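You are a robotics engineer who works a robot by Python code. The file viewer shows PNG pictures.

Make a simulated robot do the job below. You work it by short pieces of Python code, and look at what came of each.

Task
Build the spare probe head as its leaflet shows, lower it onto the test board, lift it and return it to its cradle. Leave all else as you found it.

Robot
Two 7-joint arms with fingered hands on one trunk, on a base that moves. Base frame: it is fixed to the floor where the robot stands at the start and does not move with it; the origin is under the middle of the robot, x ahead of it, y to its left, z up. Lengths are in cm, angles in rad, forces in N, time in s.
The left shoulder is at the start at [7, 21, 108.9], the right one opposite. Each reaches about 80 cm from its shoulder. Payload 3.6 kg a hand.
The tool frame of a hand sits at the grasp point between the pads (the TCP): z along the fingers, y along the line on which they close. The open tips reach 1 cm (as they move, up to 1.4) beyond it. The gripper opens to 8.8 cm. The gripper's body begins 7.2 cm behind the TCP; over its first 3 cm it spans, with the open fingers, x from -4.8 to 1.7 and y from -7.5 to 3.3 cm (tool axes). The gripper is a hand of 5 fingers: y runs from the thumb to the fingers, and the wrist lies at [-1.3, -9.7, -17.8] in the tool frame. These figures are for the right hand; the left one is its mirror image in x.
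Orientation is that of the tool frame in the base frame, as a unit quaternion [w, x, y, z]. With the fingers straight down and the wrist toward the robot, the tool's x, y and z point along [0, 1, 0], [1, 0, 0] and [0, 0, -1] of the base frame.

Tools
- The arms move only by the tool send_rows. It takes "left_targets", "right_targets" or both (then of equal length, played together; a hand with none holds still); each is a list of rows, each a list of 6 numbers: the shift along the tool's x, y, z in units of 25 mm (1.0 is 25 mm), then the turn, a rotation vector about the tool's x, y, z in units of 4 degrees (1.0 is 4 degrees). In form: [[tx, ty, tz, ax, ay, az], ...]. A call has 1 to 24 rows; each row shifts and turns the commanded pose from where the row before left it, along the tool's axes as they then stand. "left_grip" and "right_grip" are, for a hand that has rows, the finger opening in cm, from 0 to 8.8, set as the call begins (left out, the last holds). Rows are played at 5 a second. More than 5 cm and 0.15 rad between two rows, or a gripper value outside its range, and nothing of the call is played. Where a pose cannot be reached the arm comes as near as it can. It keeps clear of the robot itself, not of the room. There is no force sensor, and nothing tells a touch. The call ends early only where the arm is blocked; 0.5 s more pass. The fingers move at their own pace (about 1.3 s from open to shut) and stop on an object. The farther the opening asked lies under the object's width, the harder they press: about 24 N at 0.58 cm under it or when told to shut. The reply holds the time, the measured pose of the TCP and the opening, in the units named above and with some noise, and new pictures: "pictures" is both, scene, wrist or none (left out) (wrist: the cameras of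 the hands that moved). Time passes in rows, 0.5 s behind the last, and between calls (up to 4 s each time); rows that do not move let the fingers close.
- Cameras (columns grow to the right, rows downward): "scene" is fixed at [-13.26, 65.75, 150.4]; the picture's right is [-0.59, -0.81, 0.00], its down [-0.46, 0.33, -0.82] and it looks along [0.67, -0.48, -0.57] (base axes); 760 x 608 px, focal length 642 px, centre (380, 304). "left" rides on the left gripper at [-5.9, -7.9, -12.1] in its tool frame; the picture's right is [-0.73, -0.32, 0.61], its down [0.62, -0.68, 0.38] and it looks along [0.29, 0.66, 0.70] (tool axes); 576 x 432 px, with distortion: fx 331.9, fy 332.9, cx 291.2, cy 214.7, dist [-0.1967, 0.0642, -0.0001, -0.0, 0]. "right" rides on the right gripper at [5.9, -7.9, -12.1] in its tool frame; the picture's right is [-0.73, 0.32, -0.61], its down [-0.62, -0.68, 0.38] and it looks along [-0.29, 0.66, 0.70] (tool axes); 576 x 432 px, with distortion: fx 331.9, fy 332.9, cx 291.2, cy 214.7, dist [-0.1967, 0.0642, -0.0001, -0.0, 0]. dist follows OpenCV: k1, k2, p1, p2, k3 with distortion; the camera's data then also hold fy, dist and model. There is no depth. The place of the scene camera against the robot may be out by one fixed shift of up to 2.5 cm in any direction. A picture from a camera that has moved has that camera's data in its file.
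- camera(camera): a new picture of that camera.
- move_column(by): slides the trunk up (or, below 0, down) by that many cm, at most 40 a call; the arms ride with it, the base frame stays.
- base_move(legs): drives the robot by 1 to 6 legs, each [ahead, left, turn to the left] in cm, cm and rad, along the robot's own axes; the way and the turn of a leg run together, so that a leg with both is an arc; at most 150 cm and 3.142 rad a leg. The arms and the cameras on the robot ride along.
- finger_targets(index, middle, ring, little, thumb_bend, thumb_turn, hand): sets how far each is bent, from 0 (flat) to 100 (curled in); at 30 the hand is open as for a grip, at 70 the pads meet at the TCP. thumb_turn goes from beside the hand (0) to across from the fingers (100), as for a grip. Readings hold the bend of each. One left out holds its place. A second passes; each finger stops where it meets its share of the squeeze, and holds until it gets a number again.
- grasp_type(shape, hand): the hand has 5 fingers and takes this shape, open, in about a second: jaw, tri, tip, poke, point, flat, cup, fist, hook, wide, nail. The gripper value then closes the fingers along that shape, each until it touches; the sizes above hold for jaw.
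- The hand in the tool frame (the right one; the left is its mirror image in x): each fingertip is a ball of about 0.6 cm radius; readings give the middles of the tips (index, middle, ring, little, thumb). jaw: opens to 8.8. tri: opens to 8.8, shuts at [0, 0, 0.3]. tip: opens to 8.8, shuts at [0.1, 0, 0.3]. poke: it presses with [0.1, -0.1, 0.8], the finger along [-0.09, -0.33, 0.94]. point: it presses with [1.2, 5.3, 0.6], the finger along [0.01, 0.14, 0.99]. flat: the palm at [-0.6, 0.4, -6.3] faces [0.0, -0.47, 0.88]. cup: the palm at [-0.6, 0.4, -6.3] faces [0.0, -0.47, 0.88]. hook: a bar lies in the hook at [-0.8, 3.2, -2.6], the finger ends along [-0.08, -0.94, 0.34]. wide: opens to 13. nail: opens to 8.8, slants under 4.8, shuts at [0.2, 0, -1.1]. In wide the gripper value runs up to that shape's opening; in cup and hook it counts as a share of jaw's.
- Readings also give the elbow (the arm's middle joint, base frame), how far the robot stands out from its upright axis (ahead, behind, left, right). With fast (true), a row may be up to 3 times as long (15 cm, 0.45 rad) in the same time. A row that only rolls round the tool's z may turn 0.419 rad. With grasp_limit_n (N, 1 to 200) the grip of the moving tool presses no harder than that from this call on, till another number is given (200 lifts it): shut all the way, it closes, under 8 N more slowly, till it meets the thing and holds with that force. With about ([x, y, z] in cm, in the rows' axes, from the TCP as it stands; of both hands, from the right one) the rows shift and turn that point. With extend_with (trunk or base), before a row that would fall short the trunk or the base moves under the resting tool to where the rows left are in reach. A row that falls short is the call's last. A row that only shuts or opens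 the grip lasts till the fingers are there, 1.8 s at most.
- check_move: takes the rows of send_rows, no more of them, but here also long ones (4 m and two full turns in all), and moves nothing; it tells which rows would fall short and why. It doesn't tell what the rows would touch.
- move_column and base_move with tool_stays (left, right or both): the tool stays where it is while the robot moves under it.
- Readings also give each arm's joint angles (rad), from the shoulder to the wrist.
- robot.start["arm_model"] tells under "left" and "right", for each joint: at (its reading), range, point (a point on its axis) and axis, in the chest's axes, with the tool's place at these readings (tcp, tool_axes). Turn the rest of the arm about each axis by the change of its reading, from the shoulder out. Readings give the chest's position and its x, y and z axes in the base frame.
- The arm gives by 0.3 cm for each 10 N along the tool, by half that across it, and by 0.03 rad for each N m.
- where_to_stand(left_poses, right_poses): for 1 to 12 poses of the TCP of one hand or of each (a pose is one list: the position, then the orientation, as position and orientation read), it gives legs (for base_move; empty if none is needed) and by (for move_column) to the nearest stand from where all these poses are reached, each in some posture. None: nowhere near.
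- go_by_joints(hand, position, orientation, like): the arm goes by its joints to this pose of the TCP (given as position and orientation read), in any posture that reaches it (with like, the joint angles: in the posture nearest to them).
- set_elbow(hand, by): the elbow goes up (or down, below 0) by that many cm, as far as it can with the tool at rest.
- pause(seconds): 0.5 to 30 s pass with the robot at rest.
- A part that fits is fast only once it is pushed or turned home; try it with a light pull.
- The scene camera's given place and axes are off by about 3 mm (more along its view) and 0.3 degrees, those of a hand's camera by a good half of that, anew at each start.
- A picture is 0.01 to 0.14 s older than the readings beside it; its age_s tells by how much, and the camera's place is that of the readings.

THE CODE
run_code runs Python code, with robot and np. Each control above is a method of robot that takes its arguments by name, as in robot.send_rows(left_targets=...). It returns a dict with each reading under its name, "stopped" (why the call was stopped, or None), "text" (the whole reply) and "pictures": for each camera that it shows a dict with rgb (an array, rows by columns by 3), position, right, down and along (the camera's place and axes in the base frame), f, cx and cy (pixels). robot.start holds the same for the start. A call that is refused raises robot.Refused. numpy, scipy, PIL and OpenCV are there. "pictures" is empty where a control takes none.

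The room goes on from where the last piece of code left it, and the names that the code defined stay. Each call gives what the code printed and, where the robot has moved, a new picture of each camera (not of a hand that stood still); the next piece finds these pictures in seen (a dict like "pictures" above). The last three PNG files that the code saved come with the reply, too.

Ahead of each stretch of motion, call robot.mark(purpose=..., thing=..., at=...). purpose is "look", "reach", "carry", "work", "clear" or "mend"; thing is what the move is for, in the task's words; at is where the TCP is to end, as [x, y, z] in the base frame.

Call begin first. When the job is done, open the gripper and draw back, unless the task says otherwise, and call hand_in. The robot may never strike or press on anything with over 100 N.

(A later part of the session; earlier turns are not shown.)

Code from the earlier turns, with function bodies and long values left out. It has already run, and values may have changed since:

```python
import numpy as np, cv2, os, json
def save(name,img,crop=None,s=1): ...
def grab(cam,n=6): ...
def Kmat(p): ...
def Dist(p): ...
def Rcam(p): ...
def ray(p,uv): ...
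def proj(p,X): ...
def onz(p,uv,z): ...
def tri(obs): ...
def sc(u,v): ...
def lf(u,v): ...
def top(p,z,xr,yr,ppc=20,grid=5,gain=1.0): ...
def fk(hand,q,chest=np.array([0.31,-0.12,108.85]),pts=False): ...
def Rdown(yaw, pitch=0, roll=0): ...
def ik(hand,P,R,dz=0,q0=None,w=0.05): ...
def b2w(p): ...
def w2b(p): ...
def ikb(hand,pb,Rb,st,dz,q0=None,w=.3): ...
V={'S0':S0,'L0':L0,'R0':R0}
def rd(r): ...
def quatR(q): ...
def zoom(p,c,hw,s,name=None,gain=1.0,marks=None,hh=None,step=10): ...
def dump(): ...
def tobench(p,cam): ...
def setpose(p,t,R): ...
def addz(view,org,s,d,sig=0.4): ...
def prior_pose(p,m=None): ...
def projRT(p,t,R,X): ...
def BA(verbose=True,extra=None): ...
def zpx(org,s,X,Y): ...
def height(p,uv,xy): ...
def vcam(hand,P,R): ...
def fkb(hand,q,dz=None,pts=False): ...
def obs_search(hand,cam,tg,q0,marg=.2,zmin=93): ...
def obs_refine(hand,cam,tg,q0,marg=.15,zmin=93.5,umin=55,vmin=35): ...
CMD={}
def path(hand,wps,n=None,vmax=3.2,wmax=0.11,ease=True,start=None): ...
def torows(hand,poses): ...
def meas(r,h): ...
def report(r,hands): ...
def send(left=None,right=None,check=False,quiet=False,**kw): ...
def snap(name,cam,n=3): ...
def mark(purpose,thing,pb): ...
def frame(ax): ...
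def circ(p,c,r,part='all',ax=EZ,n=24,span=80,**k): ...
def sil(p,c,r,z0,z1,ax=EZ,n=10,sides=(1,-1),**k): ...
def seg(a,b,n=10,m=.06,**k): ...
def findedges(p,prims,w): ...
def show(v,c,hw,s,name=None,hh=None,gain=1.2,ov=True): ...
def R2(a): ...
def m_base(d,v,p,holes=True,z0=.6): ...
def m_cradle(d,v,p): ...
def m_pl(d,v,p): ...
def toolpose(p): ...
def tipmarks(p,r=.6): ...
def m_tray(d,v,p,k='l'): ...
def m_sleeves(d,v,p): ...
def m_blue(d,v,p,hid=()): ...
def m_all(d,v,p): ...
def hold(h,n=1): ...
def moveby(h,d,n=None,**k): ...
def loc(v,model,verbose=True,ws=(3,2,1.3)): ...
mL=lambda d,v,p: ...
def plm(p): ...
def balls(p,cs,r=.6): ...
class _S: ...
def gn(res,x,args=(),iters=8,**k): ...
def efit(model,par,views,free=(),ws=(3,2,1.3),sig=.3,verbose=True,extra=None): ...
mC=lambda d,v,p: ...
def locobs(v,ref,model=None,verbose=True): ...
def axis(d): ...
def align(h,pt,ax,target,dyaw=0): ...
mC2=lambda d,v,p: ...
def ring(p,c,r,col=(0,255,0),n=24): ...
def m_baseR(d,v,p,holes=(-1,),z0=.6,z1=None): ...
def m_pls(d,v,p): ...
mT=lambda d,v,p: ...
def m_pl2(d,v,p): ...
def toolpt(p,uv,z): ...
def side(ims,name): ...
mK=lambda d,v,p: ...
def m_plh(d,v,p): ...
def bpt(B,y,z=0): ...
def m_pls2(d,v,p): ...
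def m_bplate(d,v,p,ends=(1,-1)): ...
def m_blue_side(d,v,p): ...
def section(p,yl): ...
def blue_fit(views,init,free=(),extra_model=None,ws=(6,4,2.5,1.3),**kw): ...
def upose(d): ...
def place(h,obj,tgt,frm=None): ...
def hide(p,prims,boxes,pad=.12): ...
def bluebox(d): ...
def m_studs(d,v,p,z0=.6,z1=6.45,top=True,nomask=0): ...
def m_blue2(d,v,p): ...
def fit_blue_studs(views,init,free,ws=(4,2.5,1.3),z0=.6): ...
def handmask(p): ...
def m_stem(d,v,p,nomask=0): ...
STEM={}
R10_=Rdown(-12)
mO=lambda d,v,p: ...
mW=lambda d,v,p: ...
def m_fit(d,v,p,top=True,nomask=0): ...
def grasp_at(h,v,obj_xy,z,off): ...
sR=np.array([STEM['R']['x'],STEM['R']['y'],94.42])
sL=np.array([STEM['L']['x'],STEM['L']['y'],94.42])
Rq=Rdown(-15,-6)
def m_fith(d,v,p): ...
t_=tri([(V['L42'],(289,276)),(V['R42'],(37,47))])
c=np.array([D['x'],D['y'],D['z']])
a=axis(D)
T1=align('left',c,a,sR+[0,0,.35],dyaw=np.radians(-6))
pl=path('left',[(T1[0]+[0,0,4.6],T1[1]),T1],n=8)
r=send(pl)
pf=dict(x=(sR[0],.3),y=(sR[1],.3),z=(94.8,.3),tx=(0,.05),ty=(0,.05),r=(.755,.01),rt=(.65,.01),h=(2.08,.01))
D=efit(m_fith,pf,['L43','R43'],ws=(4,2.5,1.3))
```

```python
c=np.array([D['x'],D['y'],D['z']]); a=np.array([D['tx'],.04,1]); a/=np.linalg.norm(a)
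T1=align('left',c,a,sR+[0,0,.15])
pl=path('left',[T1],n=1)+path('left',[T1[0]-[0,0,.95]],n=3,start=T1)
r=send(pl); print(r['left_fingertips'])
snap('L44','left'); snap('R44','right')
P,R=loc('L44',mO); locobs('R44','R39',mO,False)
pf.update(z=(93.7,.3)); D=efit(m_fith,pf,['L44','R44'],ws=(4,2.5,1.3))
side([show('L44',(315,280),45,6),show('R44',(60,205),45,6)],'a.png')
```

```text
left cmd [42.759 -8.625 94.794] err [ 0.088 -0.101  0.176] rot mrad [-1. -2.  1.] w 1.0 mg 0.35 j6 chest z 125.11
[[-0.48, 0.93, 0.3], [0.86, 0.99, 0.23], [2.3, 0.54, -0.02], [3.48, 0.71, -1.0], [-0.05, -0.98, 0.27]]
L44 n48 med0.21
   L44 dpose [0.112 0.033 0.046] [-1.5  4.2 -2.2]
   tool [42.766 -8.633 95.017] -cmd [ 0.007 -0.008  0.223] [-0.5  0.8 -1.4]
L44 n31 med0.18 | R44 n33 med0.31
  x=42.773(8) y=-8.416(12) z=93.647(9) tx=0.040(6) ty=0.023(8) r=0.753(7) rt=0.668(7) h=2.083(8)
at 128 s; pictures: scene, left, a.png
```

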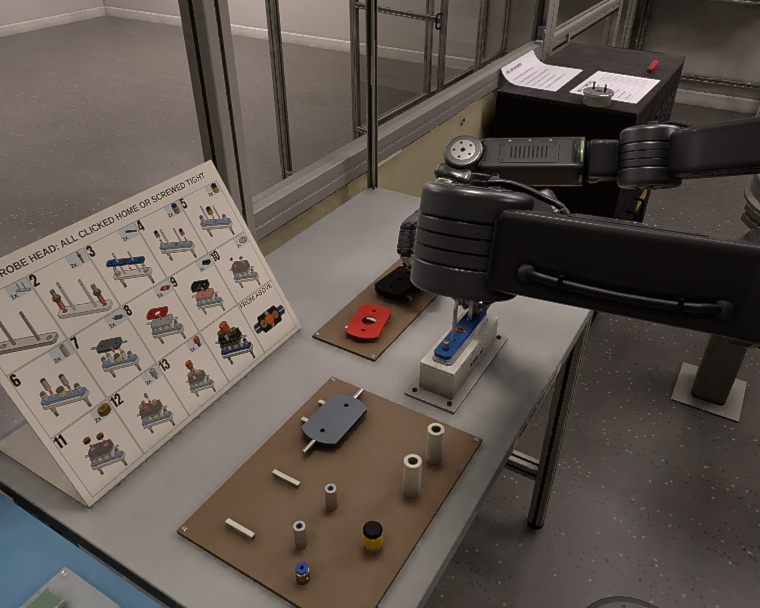

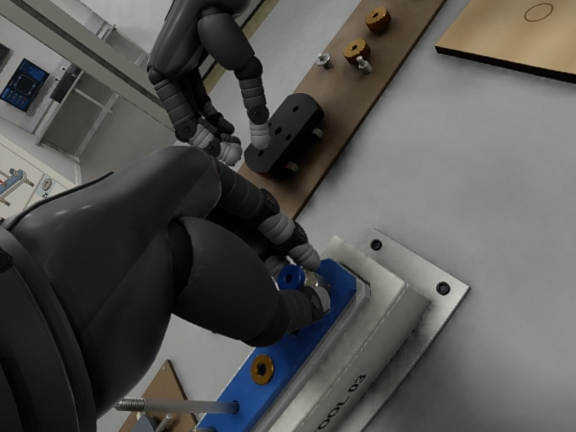

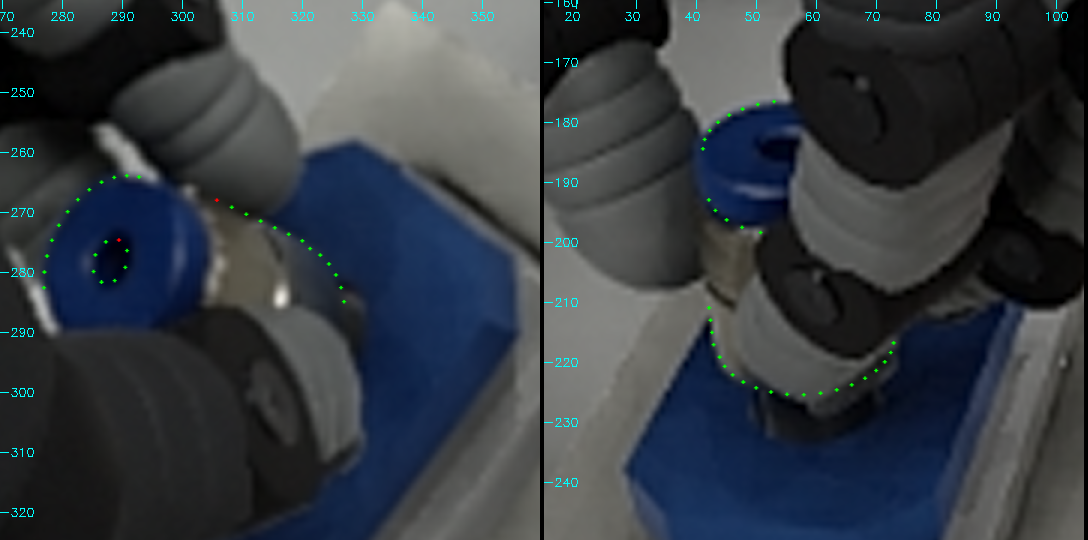

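```python
mark('work','press the first fitting home',CMD['left'][0]-[0,0,1.1])
r=send(moveby('left',[.03,0,-1.1],n=4)); print(r['left_fingertips'])
snap('L45','left'); snap('R45','right')
P,R=loc('L45',mO); locobs('R45','R39',mO,False)
pf.update(z=(93.1,.3)); D=efit(m_fith,pf,['L45','R45'],ws=(4,2.5,1.3))
side([show('L45',(310,280),45,7),show('R45',(60,210),45,7)],'a.png')
```

```text
left cmd [42.789 -8.625 93.694] err [-0.04  -0.233  0.336] rot mrad [-2. -4.  1.] w 1.17 mg 0.36 j6 chest z 125.03
[[-0.49, 0.67, 0.25], [0.9, 1.15, 0.23], [2.3, 0.54, -0.02], [3.48, 0.71, -1.0], [-0.09, -0.87, 0.07]]
L45 n46 med0.19
   L45 dpose [0.048 0.015 0.08 ] [-2.8  2.  -1.6]
   tool [42.798 -8.764 94.162] -cmd [ 0.009 -0.139  0.468] [-3.5 -3.2 -0.3]
L45 n16 med0.28 | R45 n25 med0.52
  x=42.787(10) y=-8.291(13) z=92.979(15) tx=0.111(10) ty=-0.096(11) r=0.756(7) rt=0.655(8) h=2.087(9)
at 129 s; pictures: scene, left, a.png
```

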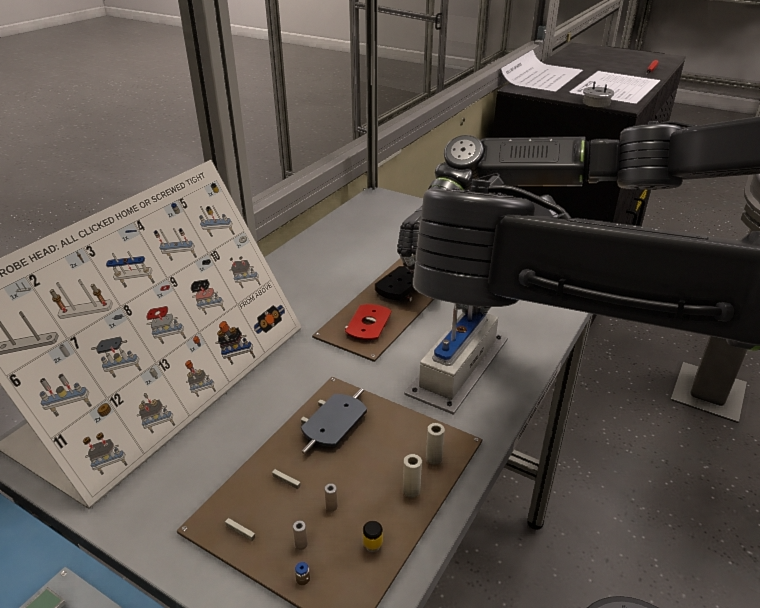

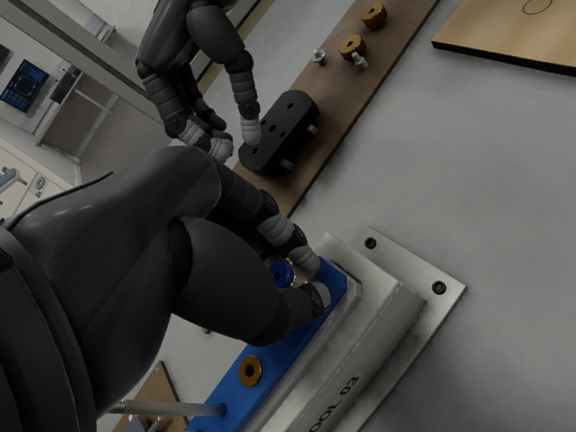

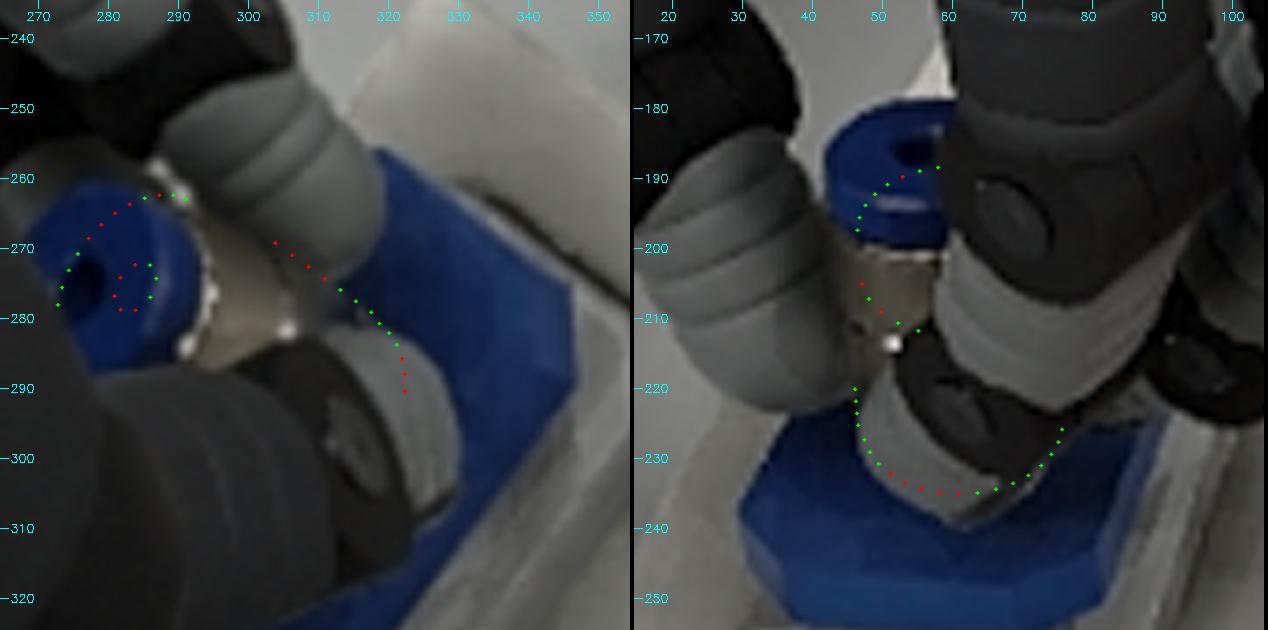

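```python
def m_fittop(d,v,p):
    c=np.array([d['x'],d['y'],d['z']]); a=axis(d); k=dict(nomask=1); rt,h=.66,2.085
    if p['cam']=='left': return [circ(p,c+a*h,rt,(95,160),ax=a,n=8,**k),circ(p,c+a*h,.17,ax=a,n=8,**k),sil(p,c,.755,.5,1.4,ax=a,n=6,sides=(1,),**k),circ(p,c+a*(h-.37),rt,(-40,60),ax=a,n=8,**k)]
    return [circ(p,c+a*h,rt,(180,280),ax=a,n=10,**k),circ(p,c+a*(h-.37),rt,(-80,-15),ax=a,n=6,**k),sil(p,c,.755,.9,1.5,ax=a,n=4,sides=(-1,),**k)]
pt=dict(x=(42.8,.1),y=(-8.42,.1),z=(93.6,.2),tx=(0,.02),ty=(0,.02))
print('44'); efit(m_fittop,pt,['L44','R44'],ws=(3,2,1.3)); print('45'); efit(m_fittop,pt,['L45','R45'],ws=(3,2,1.3))
i1=[show('R45',(60,215),45,5)]
mark('work','light pull on the first fitting',CMD['left'][0]+[0,0,.95])
r=send(moveby('left',[0,0.05,.95],n=4)); print(r['left_fingertips'])
snap('L46','left'); snap('R46','right')
P,R=loc('L46',mO); locobs('R46','R39',mO,False)
pt.update(z=(93.9,.3)); efit(m_fittop,pt,['L46','R46'],ws=(4,2,1.3))
side(i1+[show('R46',(60,215),45,5),show('L46',(310,280),45,5),zoom(V['R46'],(60,250),45,5,hh=30),],'a.png')
```

```text
44
L44 n27 med0.26 | R44 n19 med0.14
  x=42.818(22) y=-8.401(13) z=93.652(6) tx=0.011(12) ty=0.008(7)
45
L45 n28 med0.25 | R45 n19 med0.09
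  x=42.863(20) y=-8.349(17) z=93.561(6) tx=-0.008(12) ty=-0.032(9)
left cmd [42.789 -8.575 94.644] err [-0.023 -0.085  0.046] rot mrad [2. 2. 4.] w 1.06 mg 0.35 j6 chest z 125.12
[[-0.56, 0.83, 0.18], [0.91, 1.12, 0.3], [2.3, 0.54, -0.02], [3.48, 0.71, -1.0], [0.01, -0.96, 0.28]]
L46 n47 med0.14
   L46 dpose [-0.145  0.099 -0.042] [-0.8 -0.3  0.1]
   tool [42.857 -8.616 94.629] -cmd [ 0.068 -0.041 -0.015] [-1.3 -1.5  3.5]
L46 n12 med0.37 | R46 n19 med0.42
  x=42.828(24) y=-8.529(19) z=93.949(10) tx=0.016(13) ty=0.052(11)
at 131 s; pictures: scene, left, a.png
```

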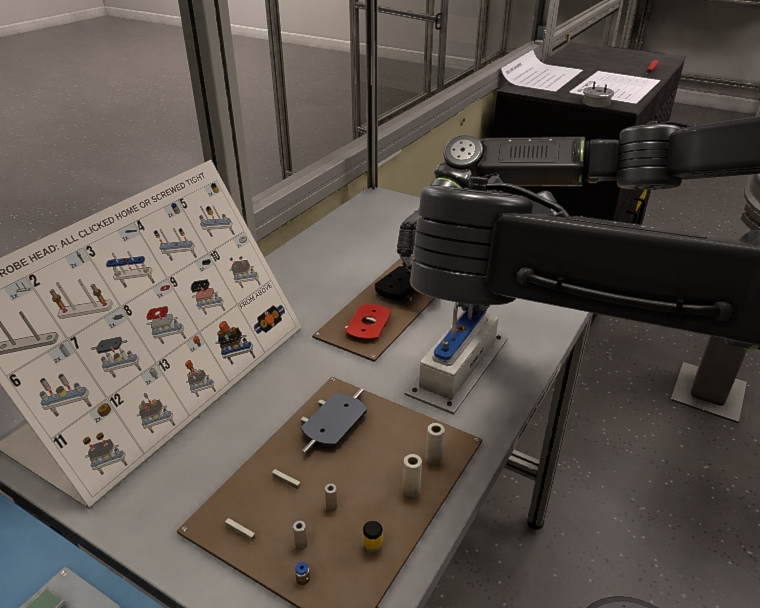

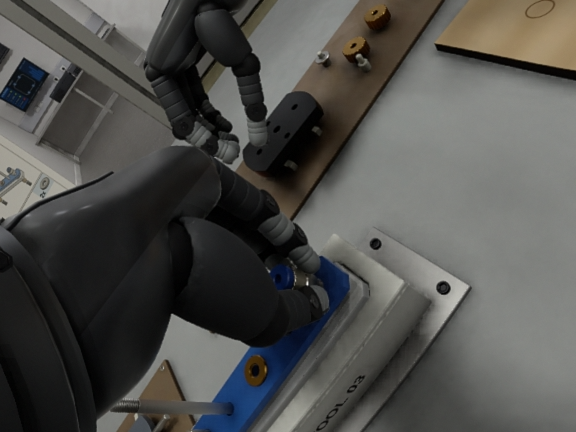

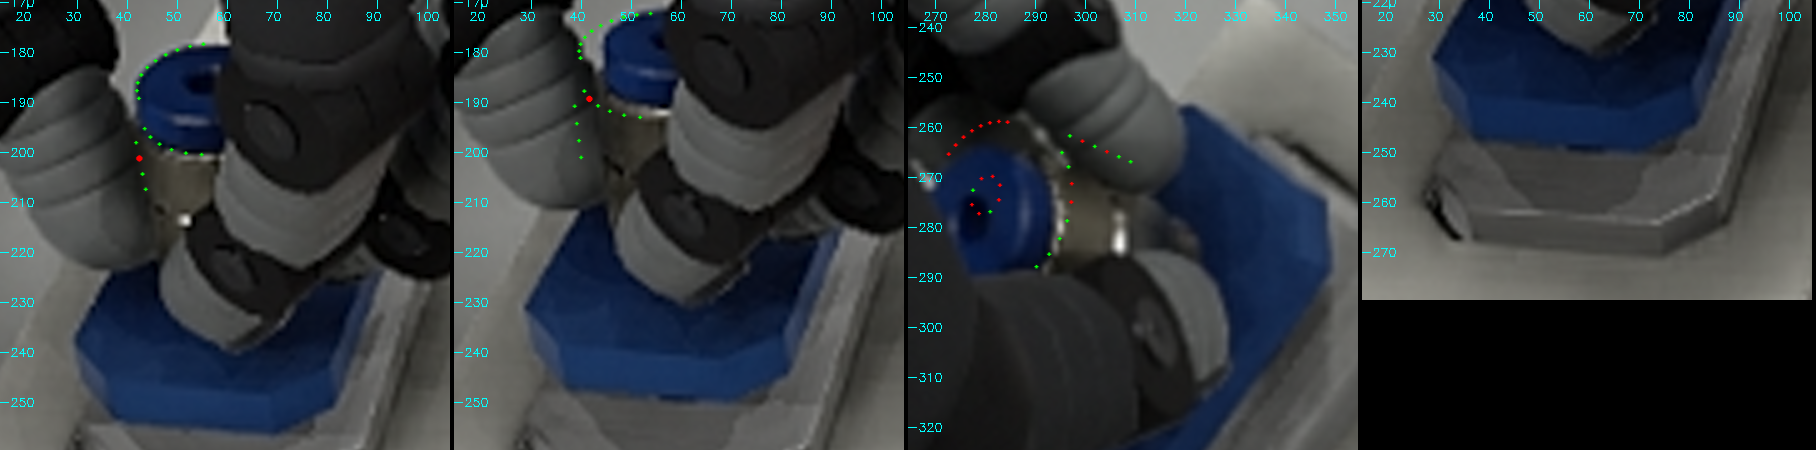

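```python
mark('work','press the first fitting home by its cap',[42.78,-8.6,96.3])
r=send(moveby('left',[0,0,-.62],n=2))
r=send(hold('left'),left_grip=2.3,quiet=True)
r=send(path('left',[np.array([42.76,-8.58,97.3])],n=4))
snap('L47','left'); snap('R47','right')
P,R=loc('L47',mO); locobs('R47','R39',mO,False)
pt=dict(x=(42.83,.1),y=(-8.42,.1),z=(93.56,.2),tx=(0,.03),ty=(0,.03),r=(.755,.01),rt=(.66,.01),h=(2.085,.01))
F0=efit(lambda d,v,p:m_fit(d,v,p),pt,['L47','R47'],ws=(3,2,1.3))
side([show('L47',(325,285),45,7),show('R47',(60,205),45,7)],'a.png')
```

```text
left cmd [42.789 -8.575 94.024] err [0.022 0.048 0.336] rot mrad [-3. -3.  1.] w 1.07 mg 0.36 j6 chest z 125.14
left cmd [42.76 -8.58 97.3 ] err [0.038 0.048 0.11 ] rot mrad [ 2. -3.  1.] w 2.13 mg 0.33 j6 chest z 125.11
L47 n49 med0.15
   L47 dpose [ 0.012  0.027 -0.047] [-1.6  2.8 -1.3]
   tool [42.789 -8.524 97.368] -cmd [0.029 0.056 0.068] [-1.3 -0.8  0.6]
L47 n28 med0.14 | R47 n40 med0.16
  x=42.857(6) y=-8.395(9) z=93.559(7) tx=-0.002(5) ty=-0.010(7) r=0.754(3) rt=0.661(6) h=2.082(8)
at 135 s; pictures: scene, left, a.png
```

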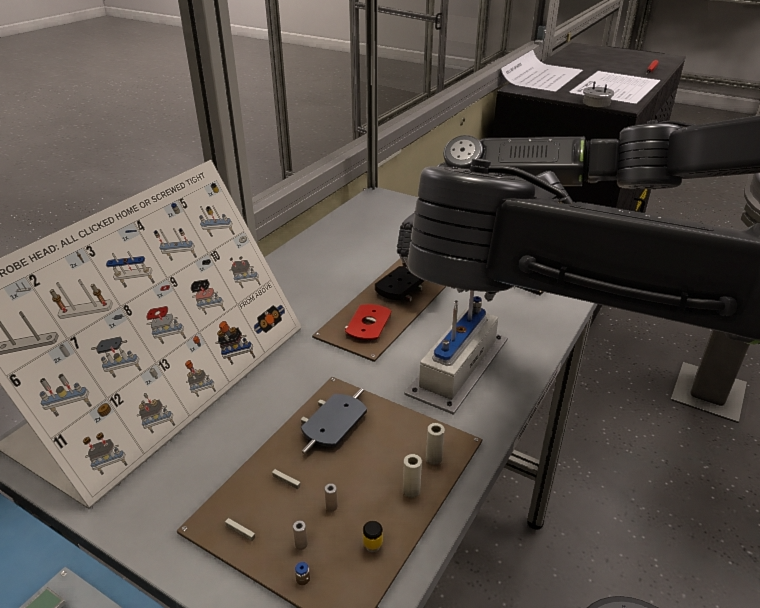

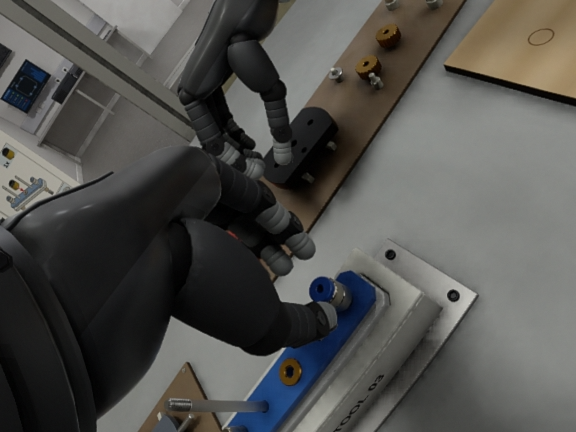

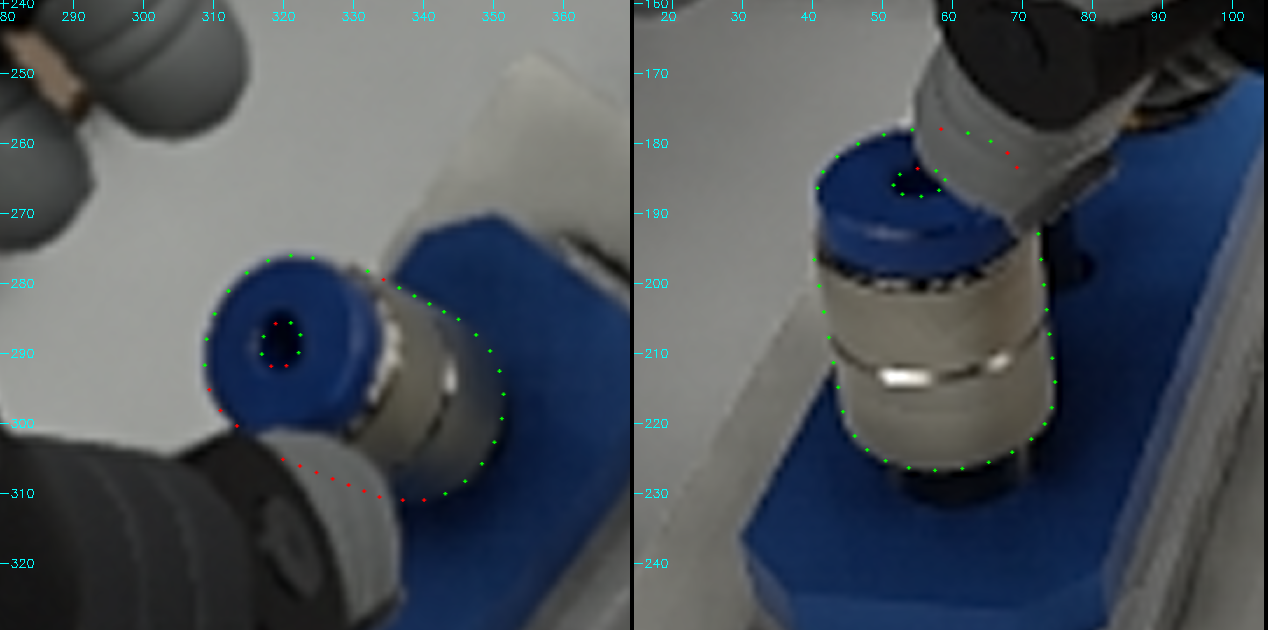

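```python
pl=hold('left',2)+path('left',[np.array([42.74,-8.5,95.6])],n=5)
r=send(pl,left_grip=0.1); print(r['left_fingertips'])
snap('L48','left'); snap('R48','right')
P,R=loc('L48',mO); locobs('R48','R39',mO,False)
def m_fitlow(d,v,p):
    c=np.array([d['x'],d['y'],d['z']]); a=axis(d); k=dict(nomask=1)
    if p['cam']=='left': return [circ(p,c+a*.03,.725,(-20,80),ax=a,n=12,**k)]
    return [circ(p,c+a*.03,.725,'front',ax=a,n=14,**k),sil(p,c,.755,.1,1.0,ax=a,n=6,**k)]
F1=efit(m_fitlow,dict(x=(42.85,.1),y=(-8.4,.1),z=(93.45,.3),tx=(0,.01),ty=(0,.01)),['L48','R48'],ws=(5,3,1.3))
side([show('L48',(325,285),45,7),show('R48',(60,205),45,7)],'a.png')
```

```text
left cmd [42.74 -8.5  95.6 ] err [ 0.049 -0.104  0.96 ] rot mrad [ -4. -10.   1.] w 0.02 mg 0.35 j6 chest z 124.98
[[-0.57, 0.3, 0.37], [0.82, 0.41, 0.3], [2.3, 0.17, 0.18], [3.55, 0.39, -1.0], [0.03, -0.12, 0.15]]
L48 n49 med0.11
   L48 dpose [0.139 0.056 0.052] [-1.4  0.6 -1.4]
   tool [42.859 -8.572 96.509] -cmd [ 0.119 -0.072  0.909] [-4.9 -8.2  0.9]
L48 n12 med0.15 | R48 n26 med0.09
  x=42.864(6) y=-8.404(11) z=93.529(10) tx=0.002(8) ty=0.008(9)
at 137 s; pictures: scene, left, a.png
```

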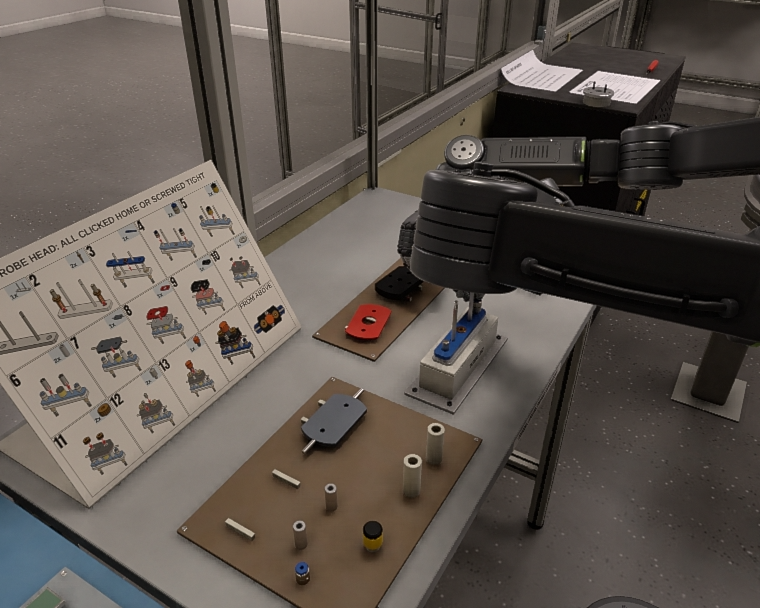

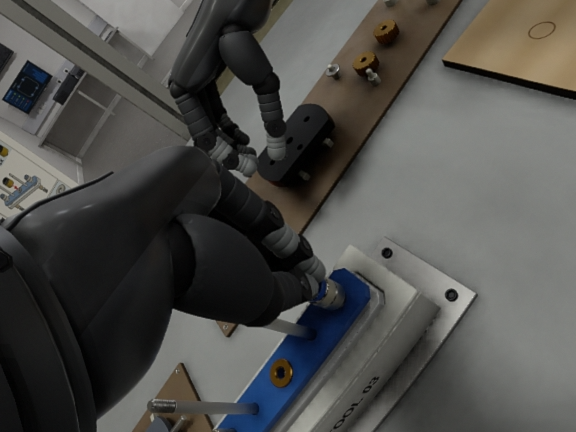

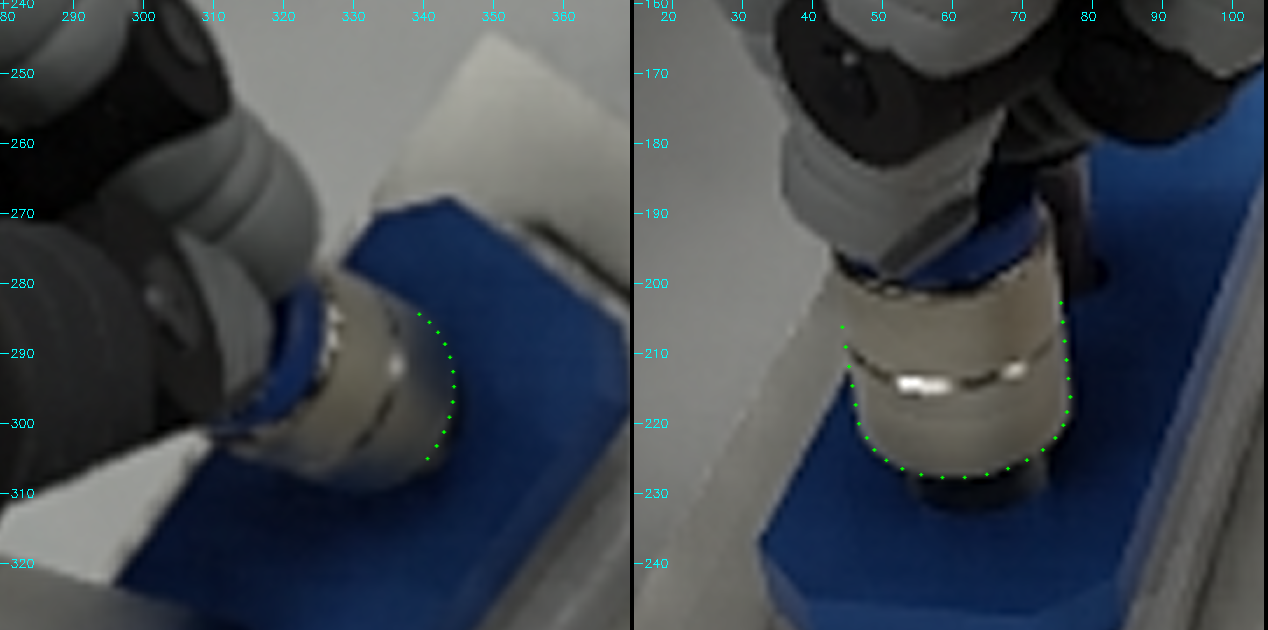

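```python
R0_=Rdown(-3); f2=np.array([41.18,37.91,88.1])
mark('reach','second fitting',f2)
pl=path('left',[CMD['left'][0]+[0,0,5.8]],n=4,ease=False)
pl+=path('left',[([42,-4,103],Rdown(-18)),([41.5,20,101],R10_),(f2+[0,-1.5,8],R0_),(f2-R0_@[.15,0,0]+[0,0,2.7],R0_)],n=20,start=pl[-1])
r=send(pl[:5]); r=send(pl[5:],left_grip=2.7)
p=snap('L49','left')
P,R=loc('L49',mW)
F=efit(m_fit,dict(x=(41.18,.2),y=(37.91,.2),z=(86.67,.001),tx=(0,0),ty=(0,0),r=(.75,.01),rt=(.66,.01),h=(2.085,.02)),['L49'],ws=(4,2,1.3))
show('L49',(330,295),40,8,'a.png')
```

```text
left cmd [ 42.485  -7.244 101.992] err [0.036 0.051 0.068] rot mrad [-3. -5. -1.] w 0.02 mg 0.29 j6 chest z 125.0
left cmd [41.172 37.76  90.8  ] err [-0.007  0.086 -0.13 ] rot mrad [-9. -1. -7.] w 2.72 mg 0.43 j3 chest z 125.09
L49 n21 med0.07
   L49 dpose [-0.009  0.022 -0.107] [ 0.4  1.9 -0.6]
   tool [41.209 37.88  90.686] -cmd [ 0.037  0.119 -0.114] [-6.7  1.4 -4. ]
L49 n34 med0.15
  x=41.140(8) y=37.933(8) z=86.670(1) r=0.747(6) rt=0.673(7) h=2.081(14)
at 143 s; pictures: scene, left, a.png
```

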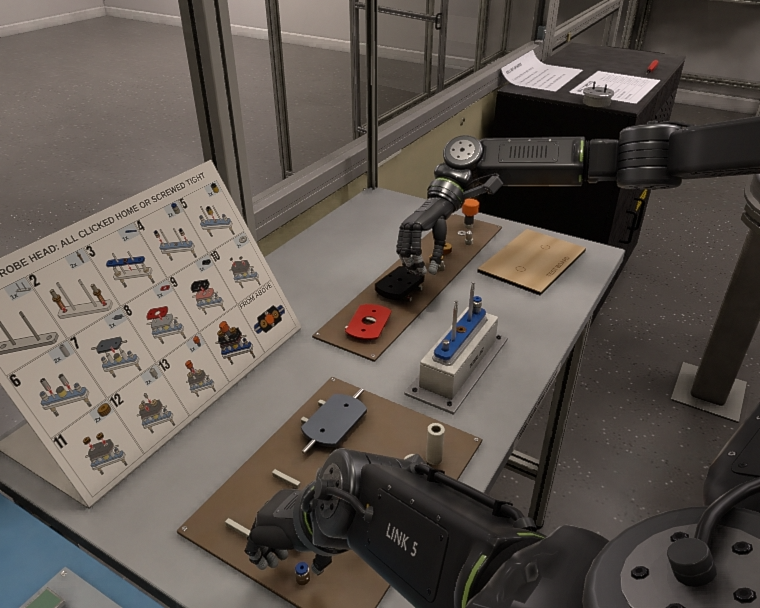

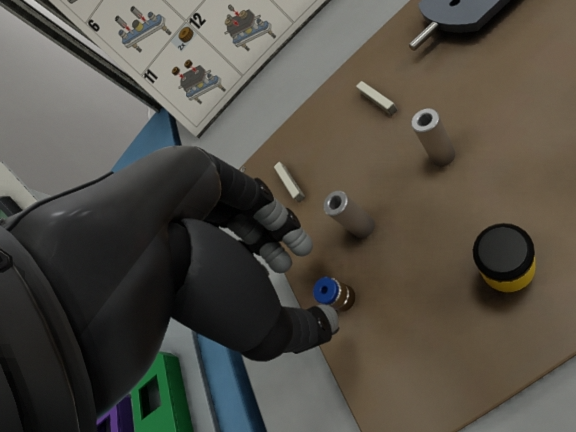

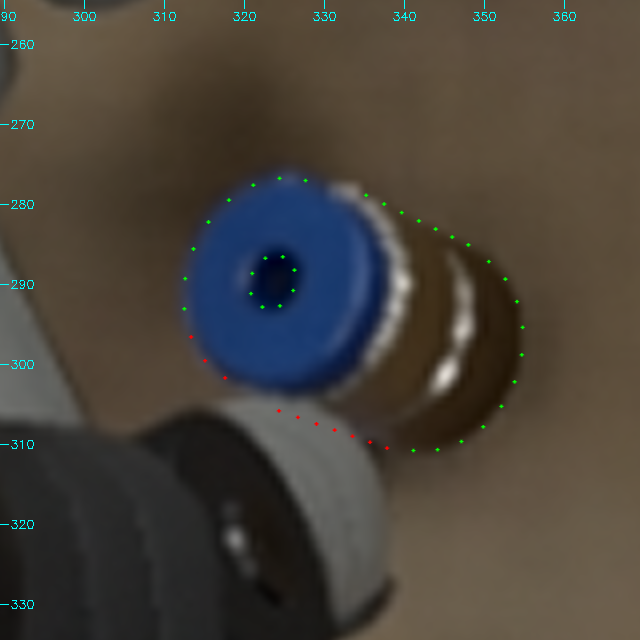

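```python
tgt=grasp_at('left','L49',[F['x'],F['y']],88.05,(.17,0.03))
r=send(path('left',[tgt],n=4),left_grip=2.4,quiet=True)
r=send(hold('left'),left_grip=.8,grasp_limit_n=12); print(r['left_fingertips'],r['left_bend'])
assert r['left_gripper_width']>0.85
mark('carry','second fitting onto the left plunger',sL)
end=sL+[0,0,.7+1.4]-R0_@[.17,.03,0]
pl=path('left',[CMD['left'][0]+[0,0,4.5],([41.5,29,97.5],R0_),([42.4,9,98.5],R0_),(end+[0,.5,1.0],R0_),(end,R0_)],n=21)
r=send(pl); print(r['left_fingertips'])
snap('L50','left'); snap('R50','right'); snap('S50','scene'); V['S50']['prior']=V['S1']['prior']
P,R=loc('L50',mO); locobs('R50','R39',mO,False)
side([zoom(V['L50'],(315,280),45,7,gain=1.4),zoom(V['R50'],(105,115),35,9,gain=1.4),zoom(V['S50'],(446,335),25,12,gain=1.4)],'a.png')
```

```text
left cmd [41.064 37.645 88.05 ] err [ 0.059  0.046 -0.03 ] rot mrad [-9. -1. -7.] w 0.98 mg 0.44 j3 chest z 125.09
[[-0.48, 0.69, 0.3], [0.91, 1.14, 0.34], [2.28, 0.52, 0.08], [3.58, 0.56, -0.97], [-0.03, -0.9, 0.23]] [70.0, 64.0, 70.0, 70.0, 66.0, 100.0]
left cmd [42.705  1.862 96.52 ] err [-0.085 -0.128 -0.11 ] rot mrad [-4. -0. -7.] w 0.62 mg 0.20 j6 chest z 124.68
[[-0.43, 0.82, 0.26], [0.9, 1.21, 0.37], [2.31, 0.39, 0.08], [3.58, 0.56, -0.97], [-0.06, -1.18, 0.24]]
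L50 n30 med0.10
   L50 dpose [ 0.096  0.03  -0.086] [-0.6 -0.5  0. ]
   tool [42.719  1.786 96.461] -cmd [ 0.014 -0.076 -0.059] [-6.9 -0.5 -5. ]
at 151 s; pictures: scene, left, a.png
```

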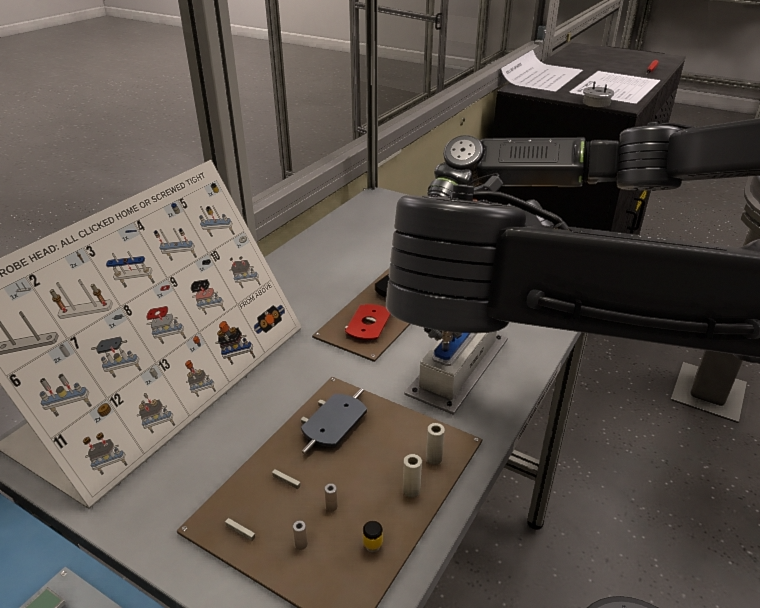

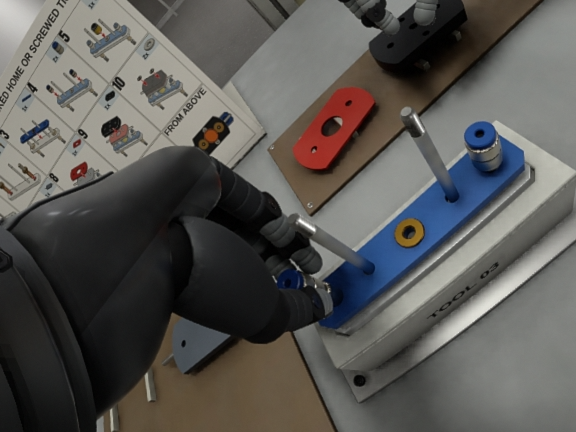

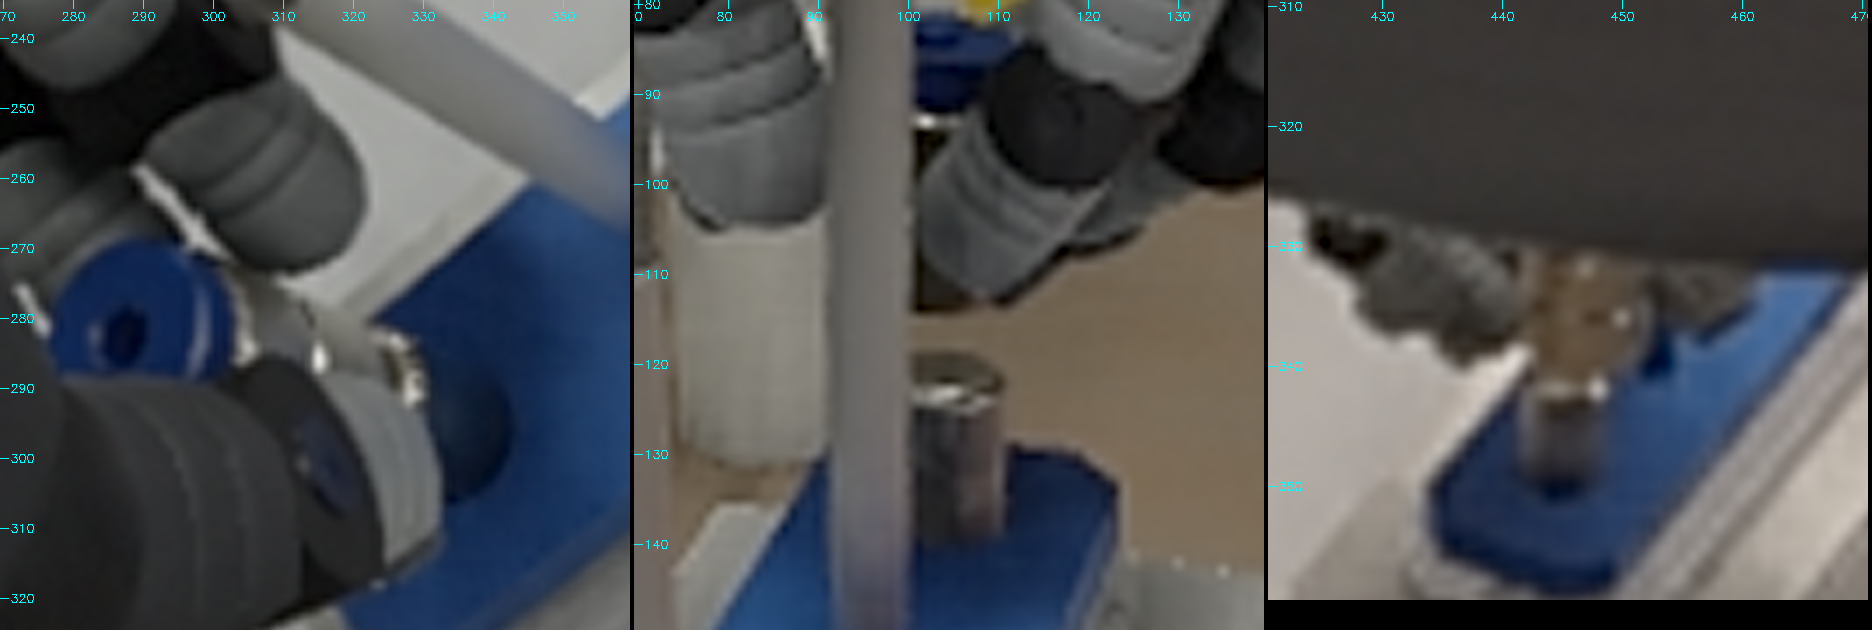

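```python
import inspect
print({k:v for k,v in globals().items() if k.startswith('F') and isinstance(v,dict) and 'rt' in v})
P,R=toolpose(V['L50']); print(P)
side([zoom(V['L50'],(285,295),70,6,gain=1.3),zoom(V['R50'],(108,110),42,10,gain=1.3)],'a.png')
print(proj(V['R50'],sL),proj(V['L50'],sL))
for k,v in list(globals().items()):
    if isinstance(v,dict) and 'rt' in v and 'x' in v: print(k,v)
```

```text
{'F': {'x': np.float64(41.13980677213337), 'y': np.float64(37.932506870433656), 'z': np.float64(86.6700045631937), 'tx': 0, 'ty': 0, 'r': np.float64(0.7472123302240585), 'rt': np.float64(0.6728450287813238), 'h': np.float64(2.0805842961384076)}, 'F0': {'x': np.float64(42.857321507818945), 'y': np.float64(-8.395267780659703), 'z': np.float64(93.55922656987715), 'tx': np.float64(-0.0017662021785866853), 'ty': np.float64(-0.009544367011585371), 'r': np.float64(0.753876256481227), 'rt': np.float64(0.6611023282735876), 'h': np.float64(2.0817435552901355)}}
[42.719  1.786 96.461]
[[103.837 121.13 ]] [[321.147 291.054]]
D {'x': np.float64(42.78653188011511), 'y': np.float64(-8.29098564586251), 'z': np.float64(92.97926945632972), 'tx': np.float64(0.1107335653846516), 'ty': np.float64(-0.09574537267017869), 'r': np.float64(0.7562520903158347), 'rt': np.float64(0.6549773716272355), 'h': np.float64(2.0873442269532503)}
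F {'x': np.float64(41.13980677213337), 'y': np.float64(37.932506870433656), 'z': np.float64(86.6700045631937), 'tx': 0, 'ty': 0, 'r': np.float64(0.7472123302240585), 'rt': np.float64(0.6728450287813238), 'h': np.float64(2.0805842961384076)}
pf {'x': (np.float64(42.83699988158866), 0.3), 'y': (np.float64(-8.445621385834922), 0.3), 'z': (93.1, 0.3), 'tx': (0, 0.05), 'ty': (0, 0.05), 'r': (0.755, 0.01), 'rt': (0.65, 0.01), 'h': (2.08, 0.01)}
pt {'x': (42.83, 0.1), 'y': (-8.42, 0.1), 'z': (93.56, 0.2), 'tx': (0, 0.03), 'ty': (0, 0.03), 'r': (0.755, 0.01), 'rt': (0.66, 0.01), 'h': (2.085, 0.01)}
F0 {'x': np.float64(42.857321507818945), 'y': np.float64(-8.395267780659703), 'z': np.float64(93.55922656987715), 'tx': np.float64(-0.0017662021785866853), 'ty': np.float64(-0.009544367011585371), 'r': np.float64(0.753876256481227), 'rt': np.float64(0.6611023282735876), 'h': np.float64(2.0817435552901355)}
at 151 s; pictures: a.png
```

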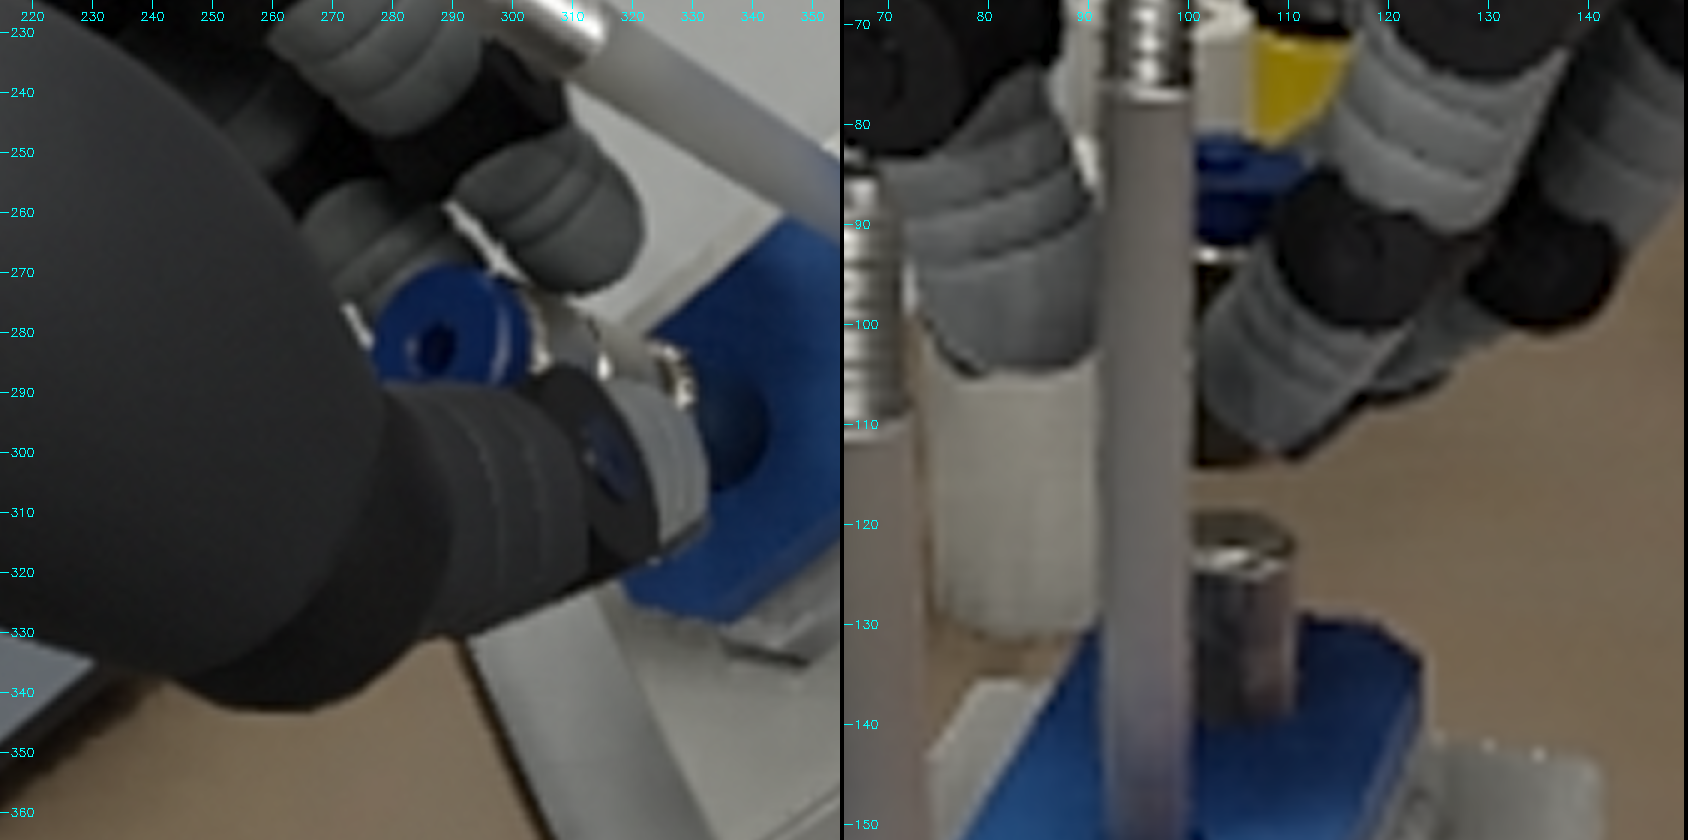

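```python
X,e=tri([(V['L50'],(287.3,282.7)),(V['R50'],(105,84))]); print(X,e)
def m_fith2(d,v,p):
    c=np.array([d['x'],d['y'],d['z']]); a=axis(d); k=dict(nomask=1); r,rt,h=d['r'],d['rt'],d['h']
    if p['cam']=='left':
        return [circ(p,c+a*h,rt,(75,215),ax=a,n=12,**k),circ(p,c+a*h,.17,ax=a,n=8,**k),sil(p,c,r,.15,1.3,ax=a,n=7,sides=(1,),**k),circ(p,c+a*.03,r-.03,(35,75),ax=a,n=6,**k)]
    if p['cam']=='right':
        return [circ(p,c+a*.03,r-.03,(-22,25),ax=a,n=6,**k),circ(p,c+a*h,rt,(100,200),ax=a,n=8,**k),circ(p,c+a*h,.17,ax=a,n=8,wt=.5,**k)]
pf={'x':(X[0],.2),'y':(X[1],.2),'z':(X[2]-2.085,.2),'tx':(0,.05),'ty':(0,.05),'r':(.755,.005),'rt':(.66,.005),'h':(2.085,.005)}
D=efit(m_fith2,pf,['L50','R50'])
side([show('L50',(295,290),45,9),show('R50',(108,105),40,10)],'a.png')
```

```text
[42.655  2.249 97.175] [array([-1.8, -0.8]), array([-0.9,  0.8])]
L50 n32 med0.18 | R50 n21 med0.19
  x=42.484(20) y=2.209(11) z=95.153(9) tx=0.018(12) ty=-0.025(7) r=0.754(5) rt=0.660(4) h=2.085(5)
at 151 s; pictures: a.png
```

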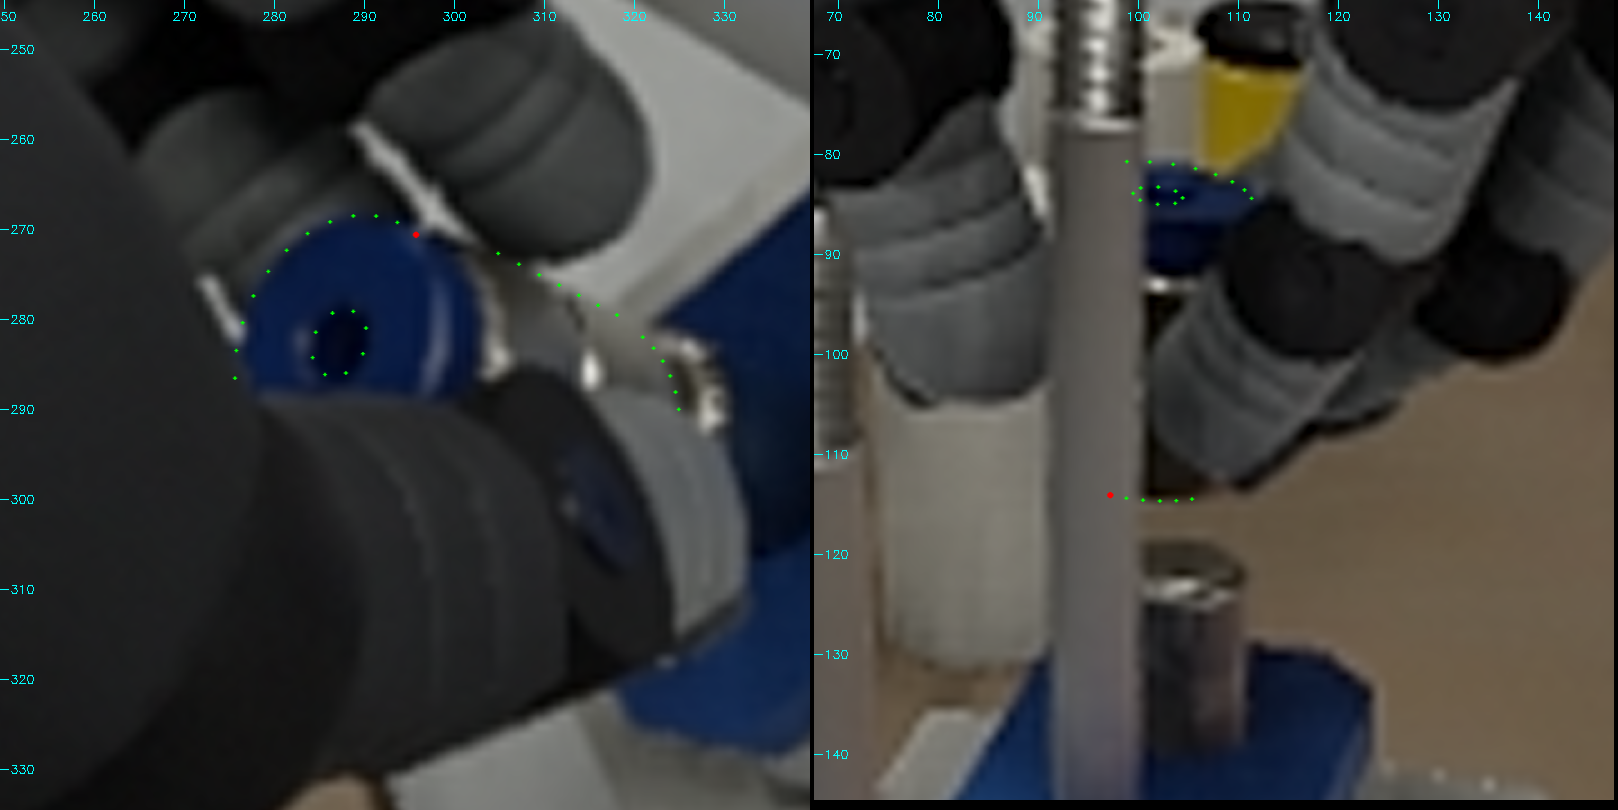

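```python
def m_st2(d,v,p):
    c=np.array([d['x'],d['y'],d['z']]); a=axis(d); k=dict(nomask=1)
    if p['cam']=='left': return [circ(p,c-a*.05,.495,(20,80),ax=a,n=7,**k)]
    return [sil(p,c,.495,-1.1,-.2,ax=a,n=6,sides=(1,),**k),circ(p,c,.46,(100,200),ax=a,n=9,**k)]
ims=[zoom(V['R50'],(106,88),16,24,gain=2,marks=[V['R50']['last'][0]],step=5)]
S=efit(m_st2,{'x':(sL[0],.1),'y':(sL[1],.1),'z':(sL[2],.03),'tx':(0,0),'ty':(0,0)},['L50','R50'])
ims+=[show('L50',(322,288),16,18),show('R50',(106,127),16,18)]
side(ims,'a.png')
```

```text
L50 n7 med0.39 | R50 n15 med0.10
  x=42.757(10) y=2.039(11) z=94.427(12)
at 151 s; pictures: a.png
```

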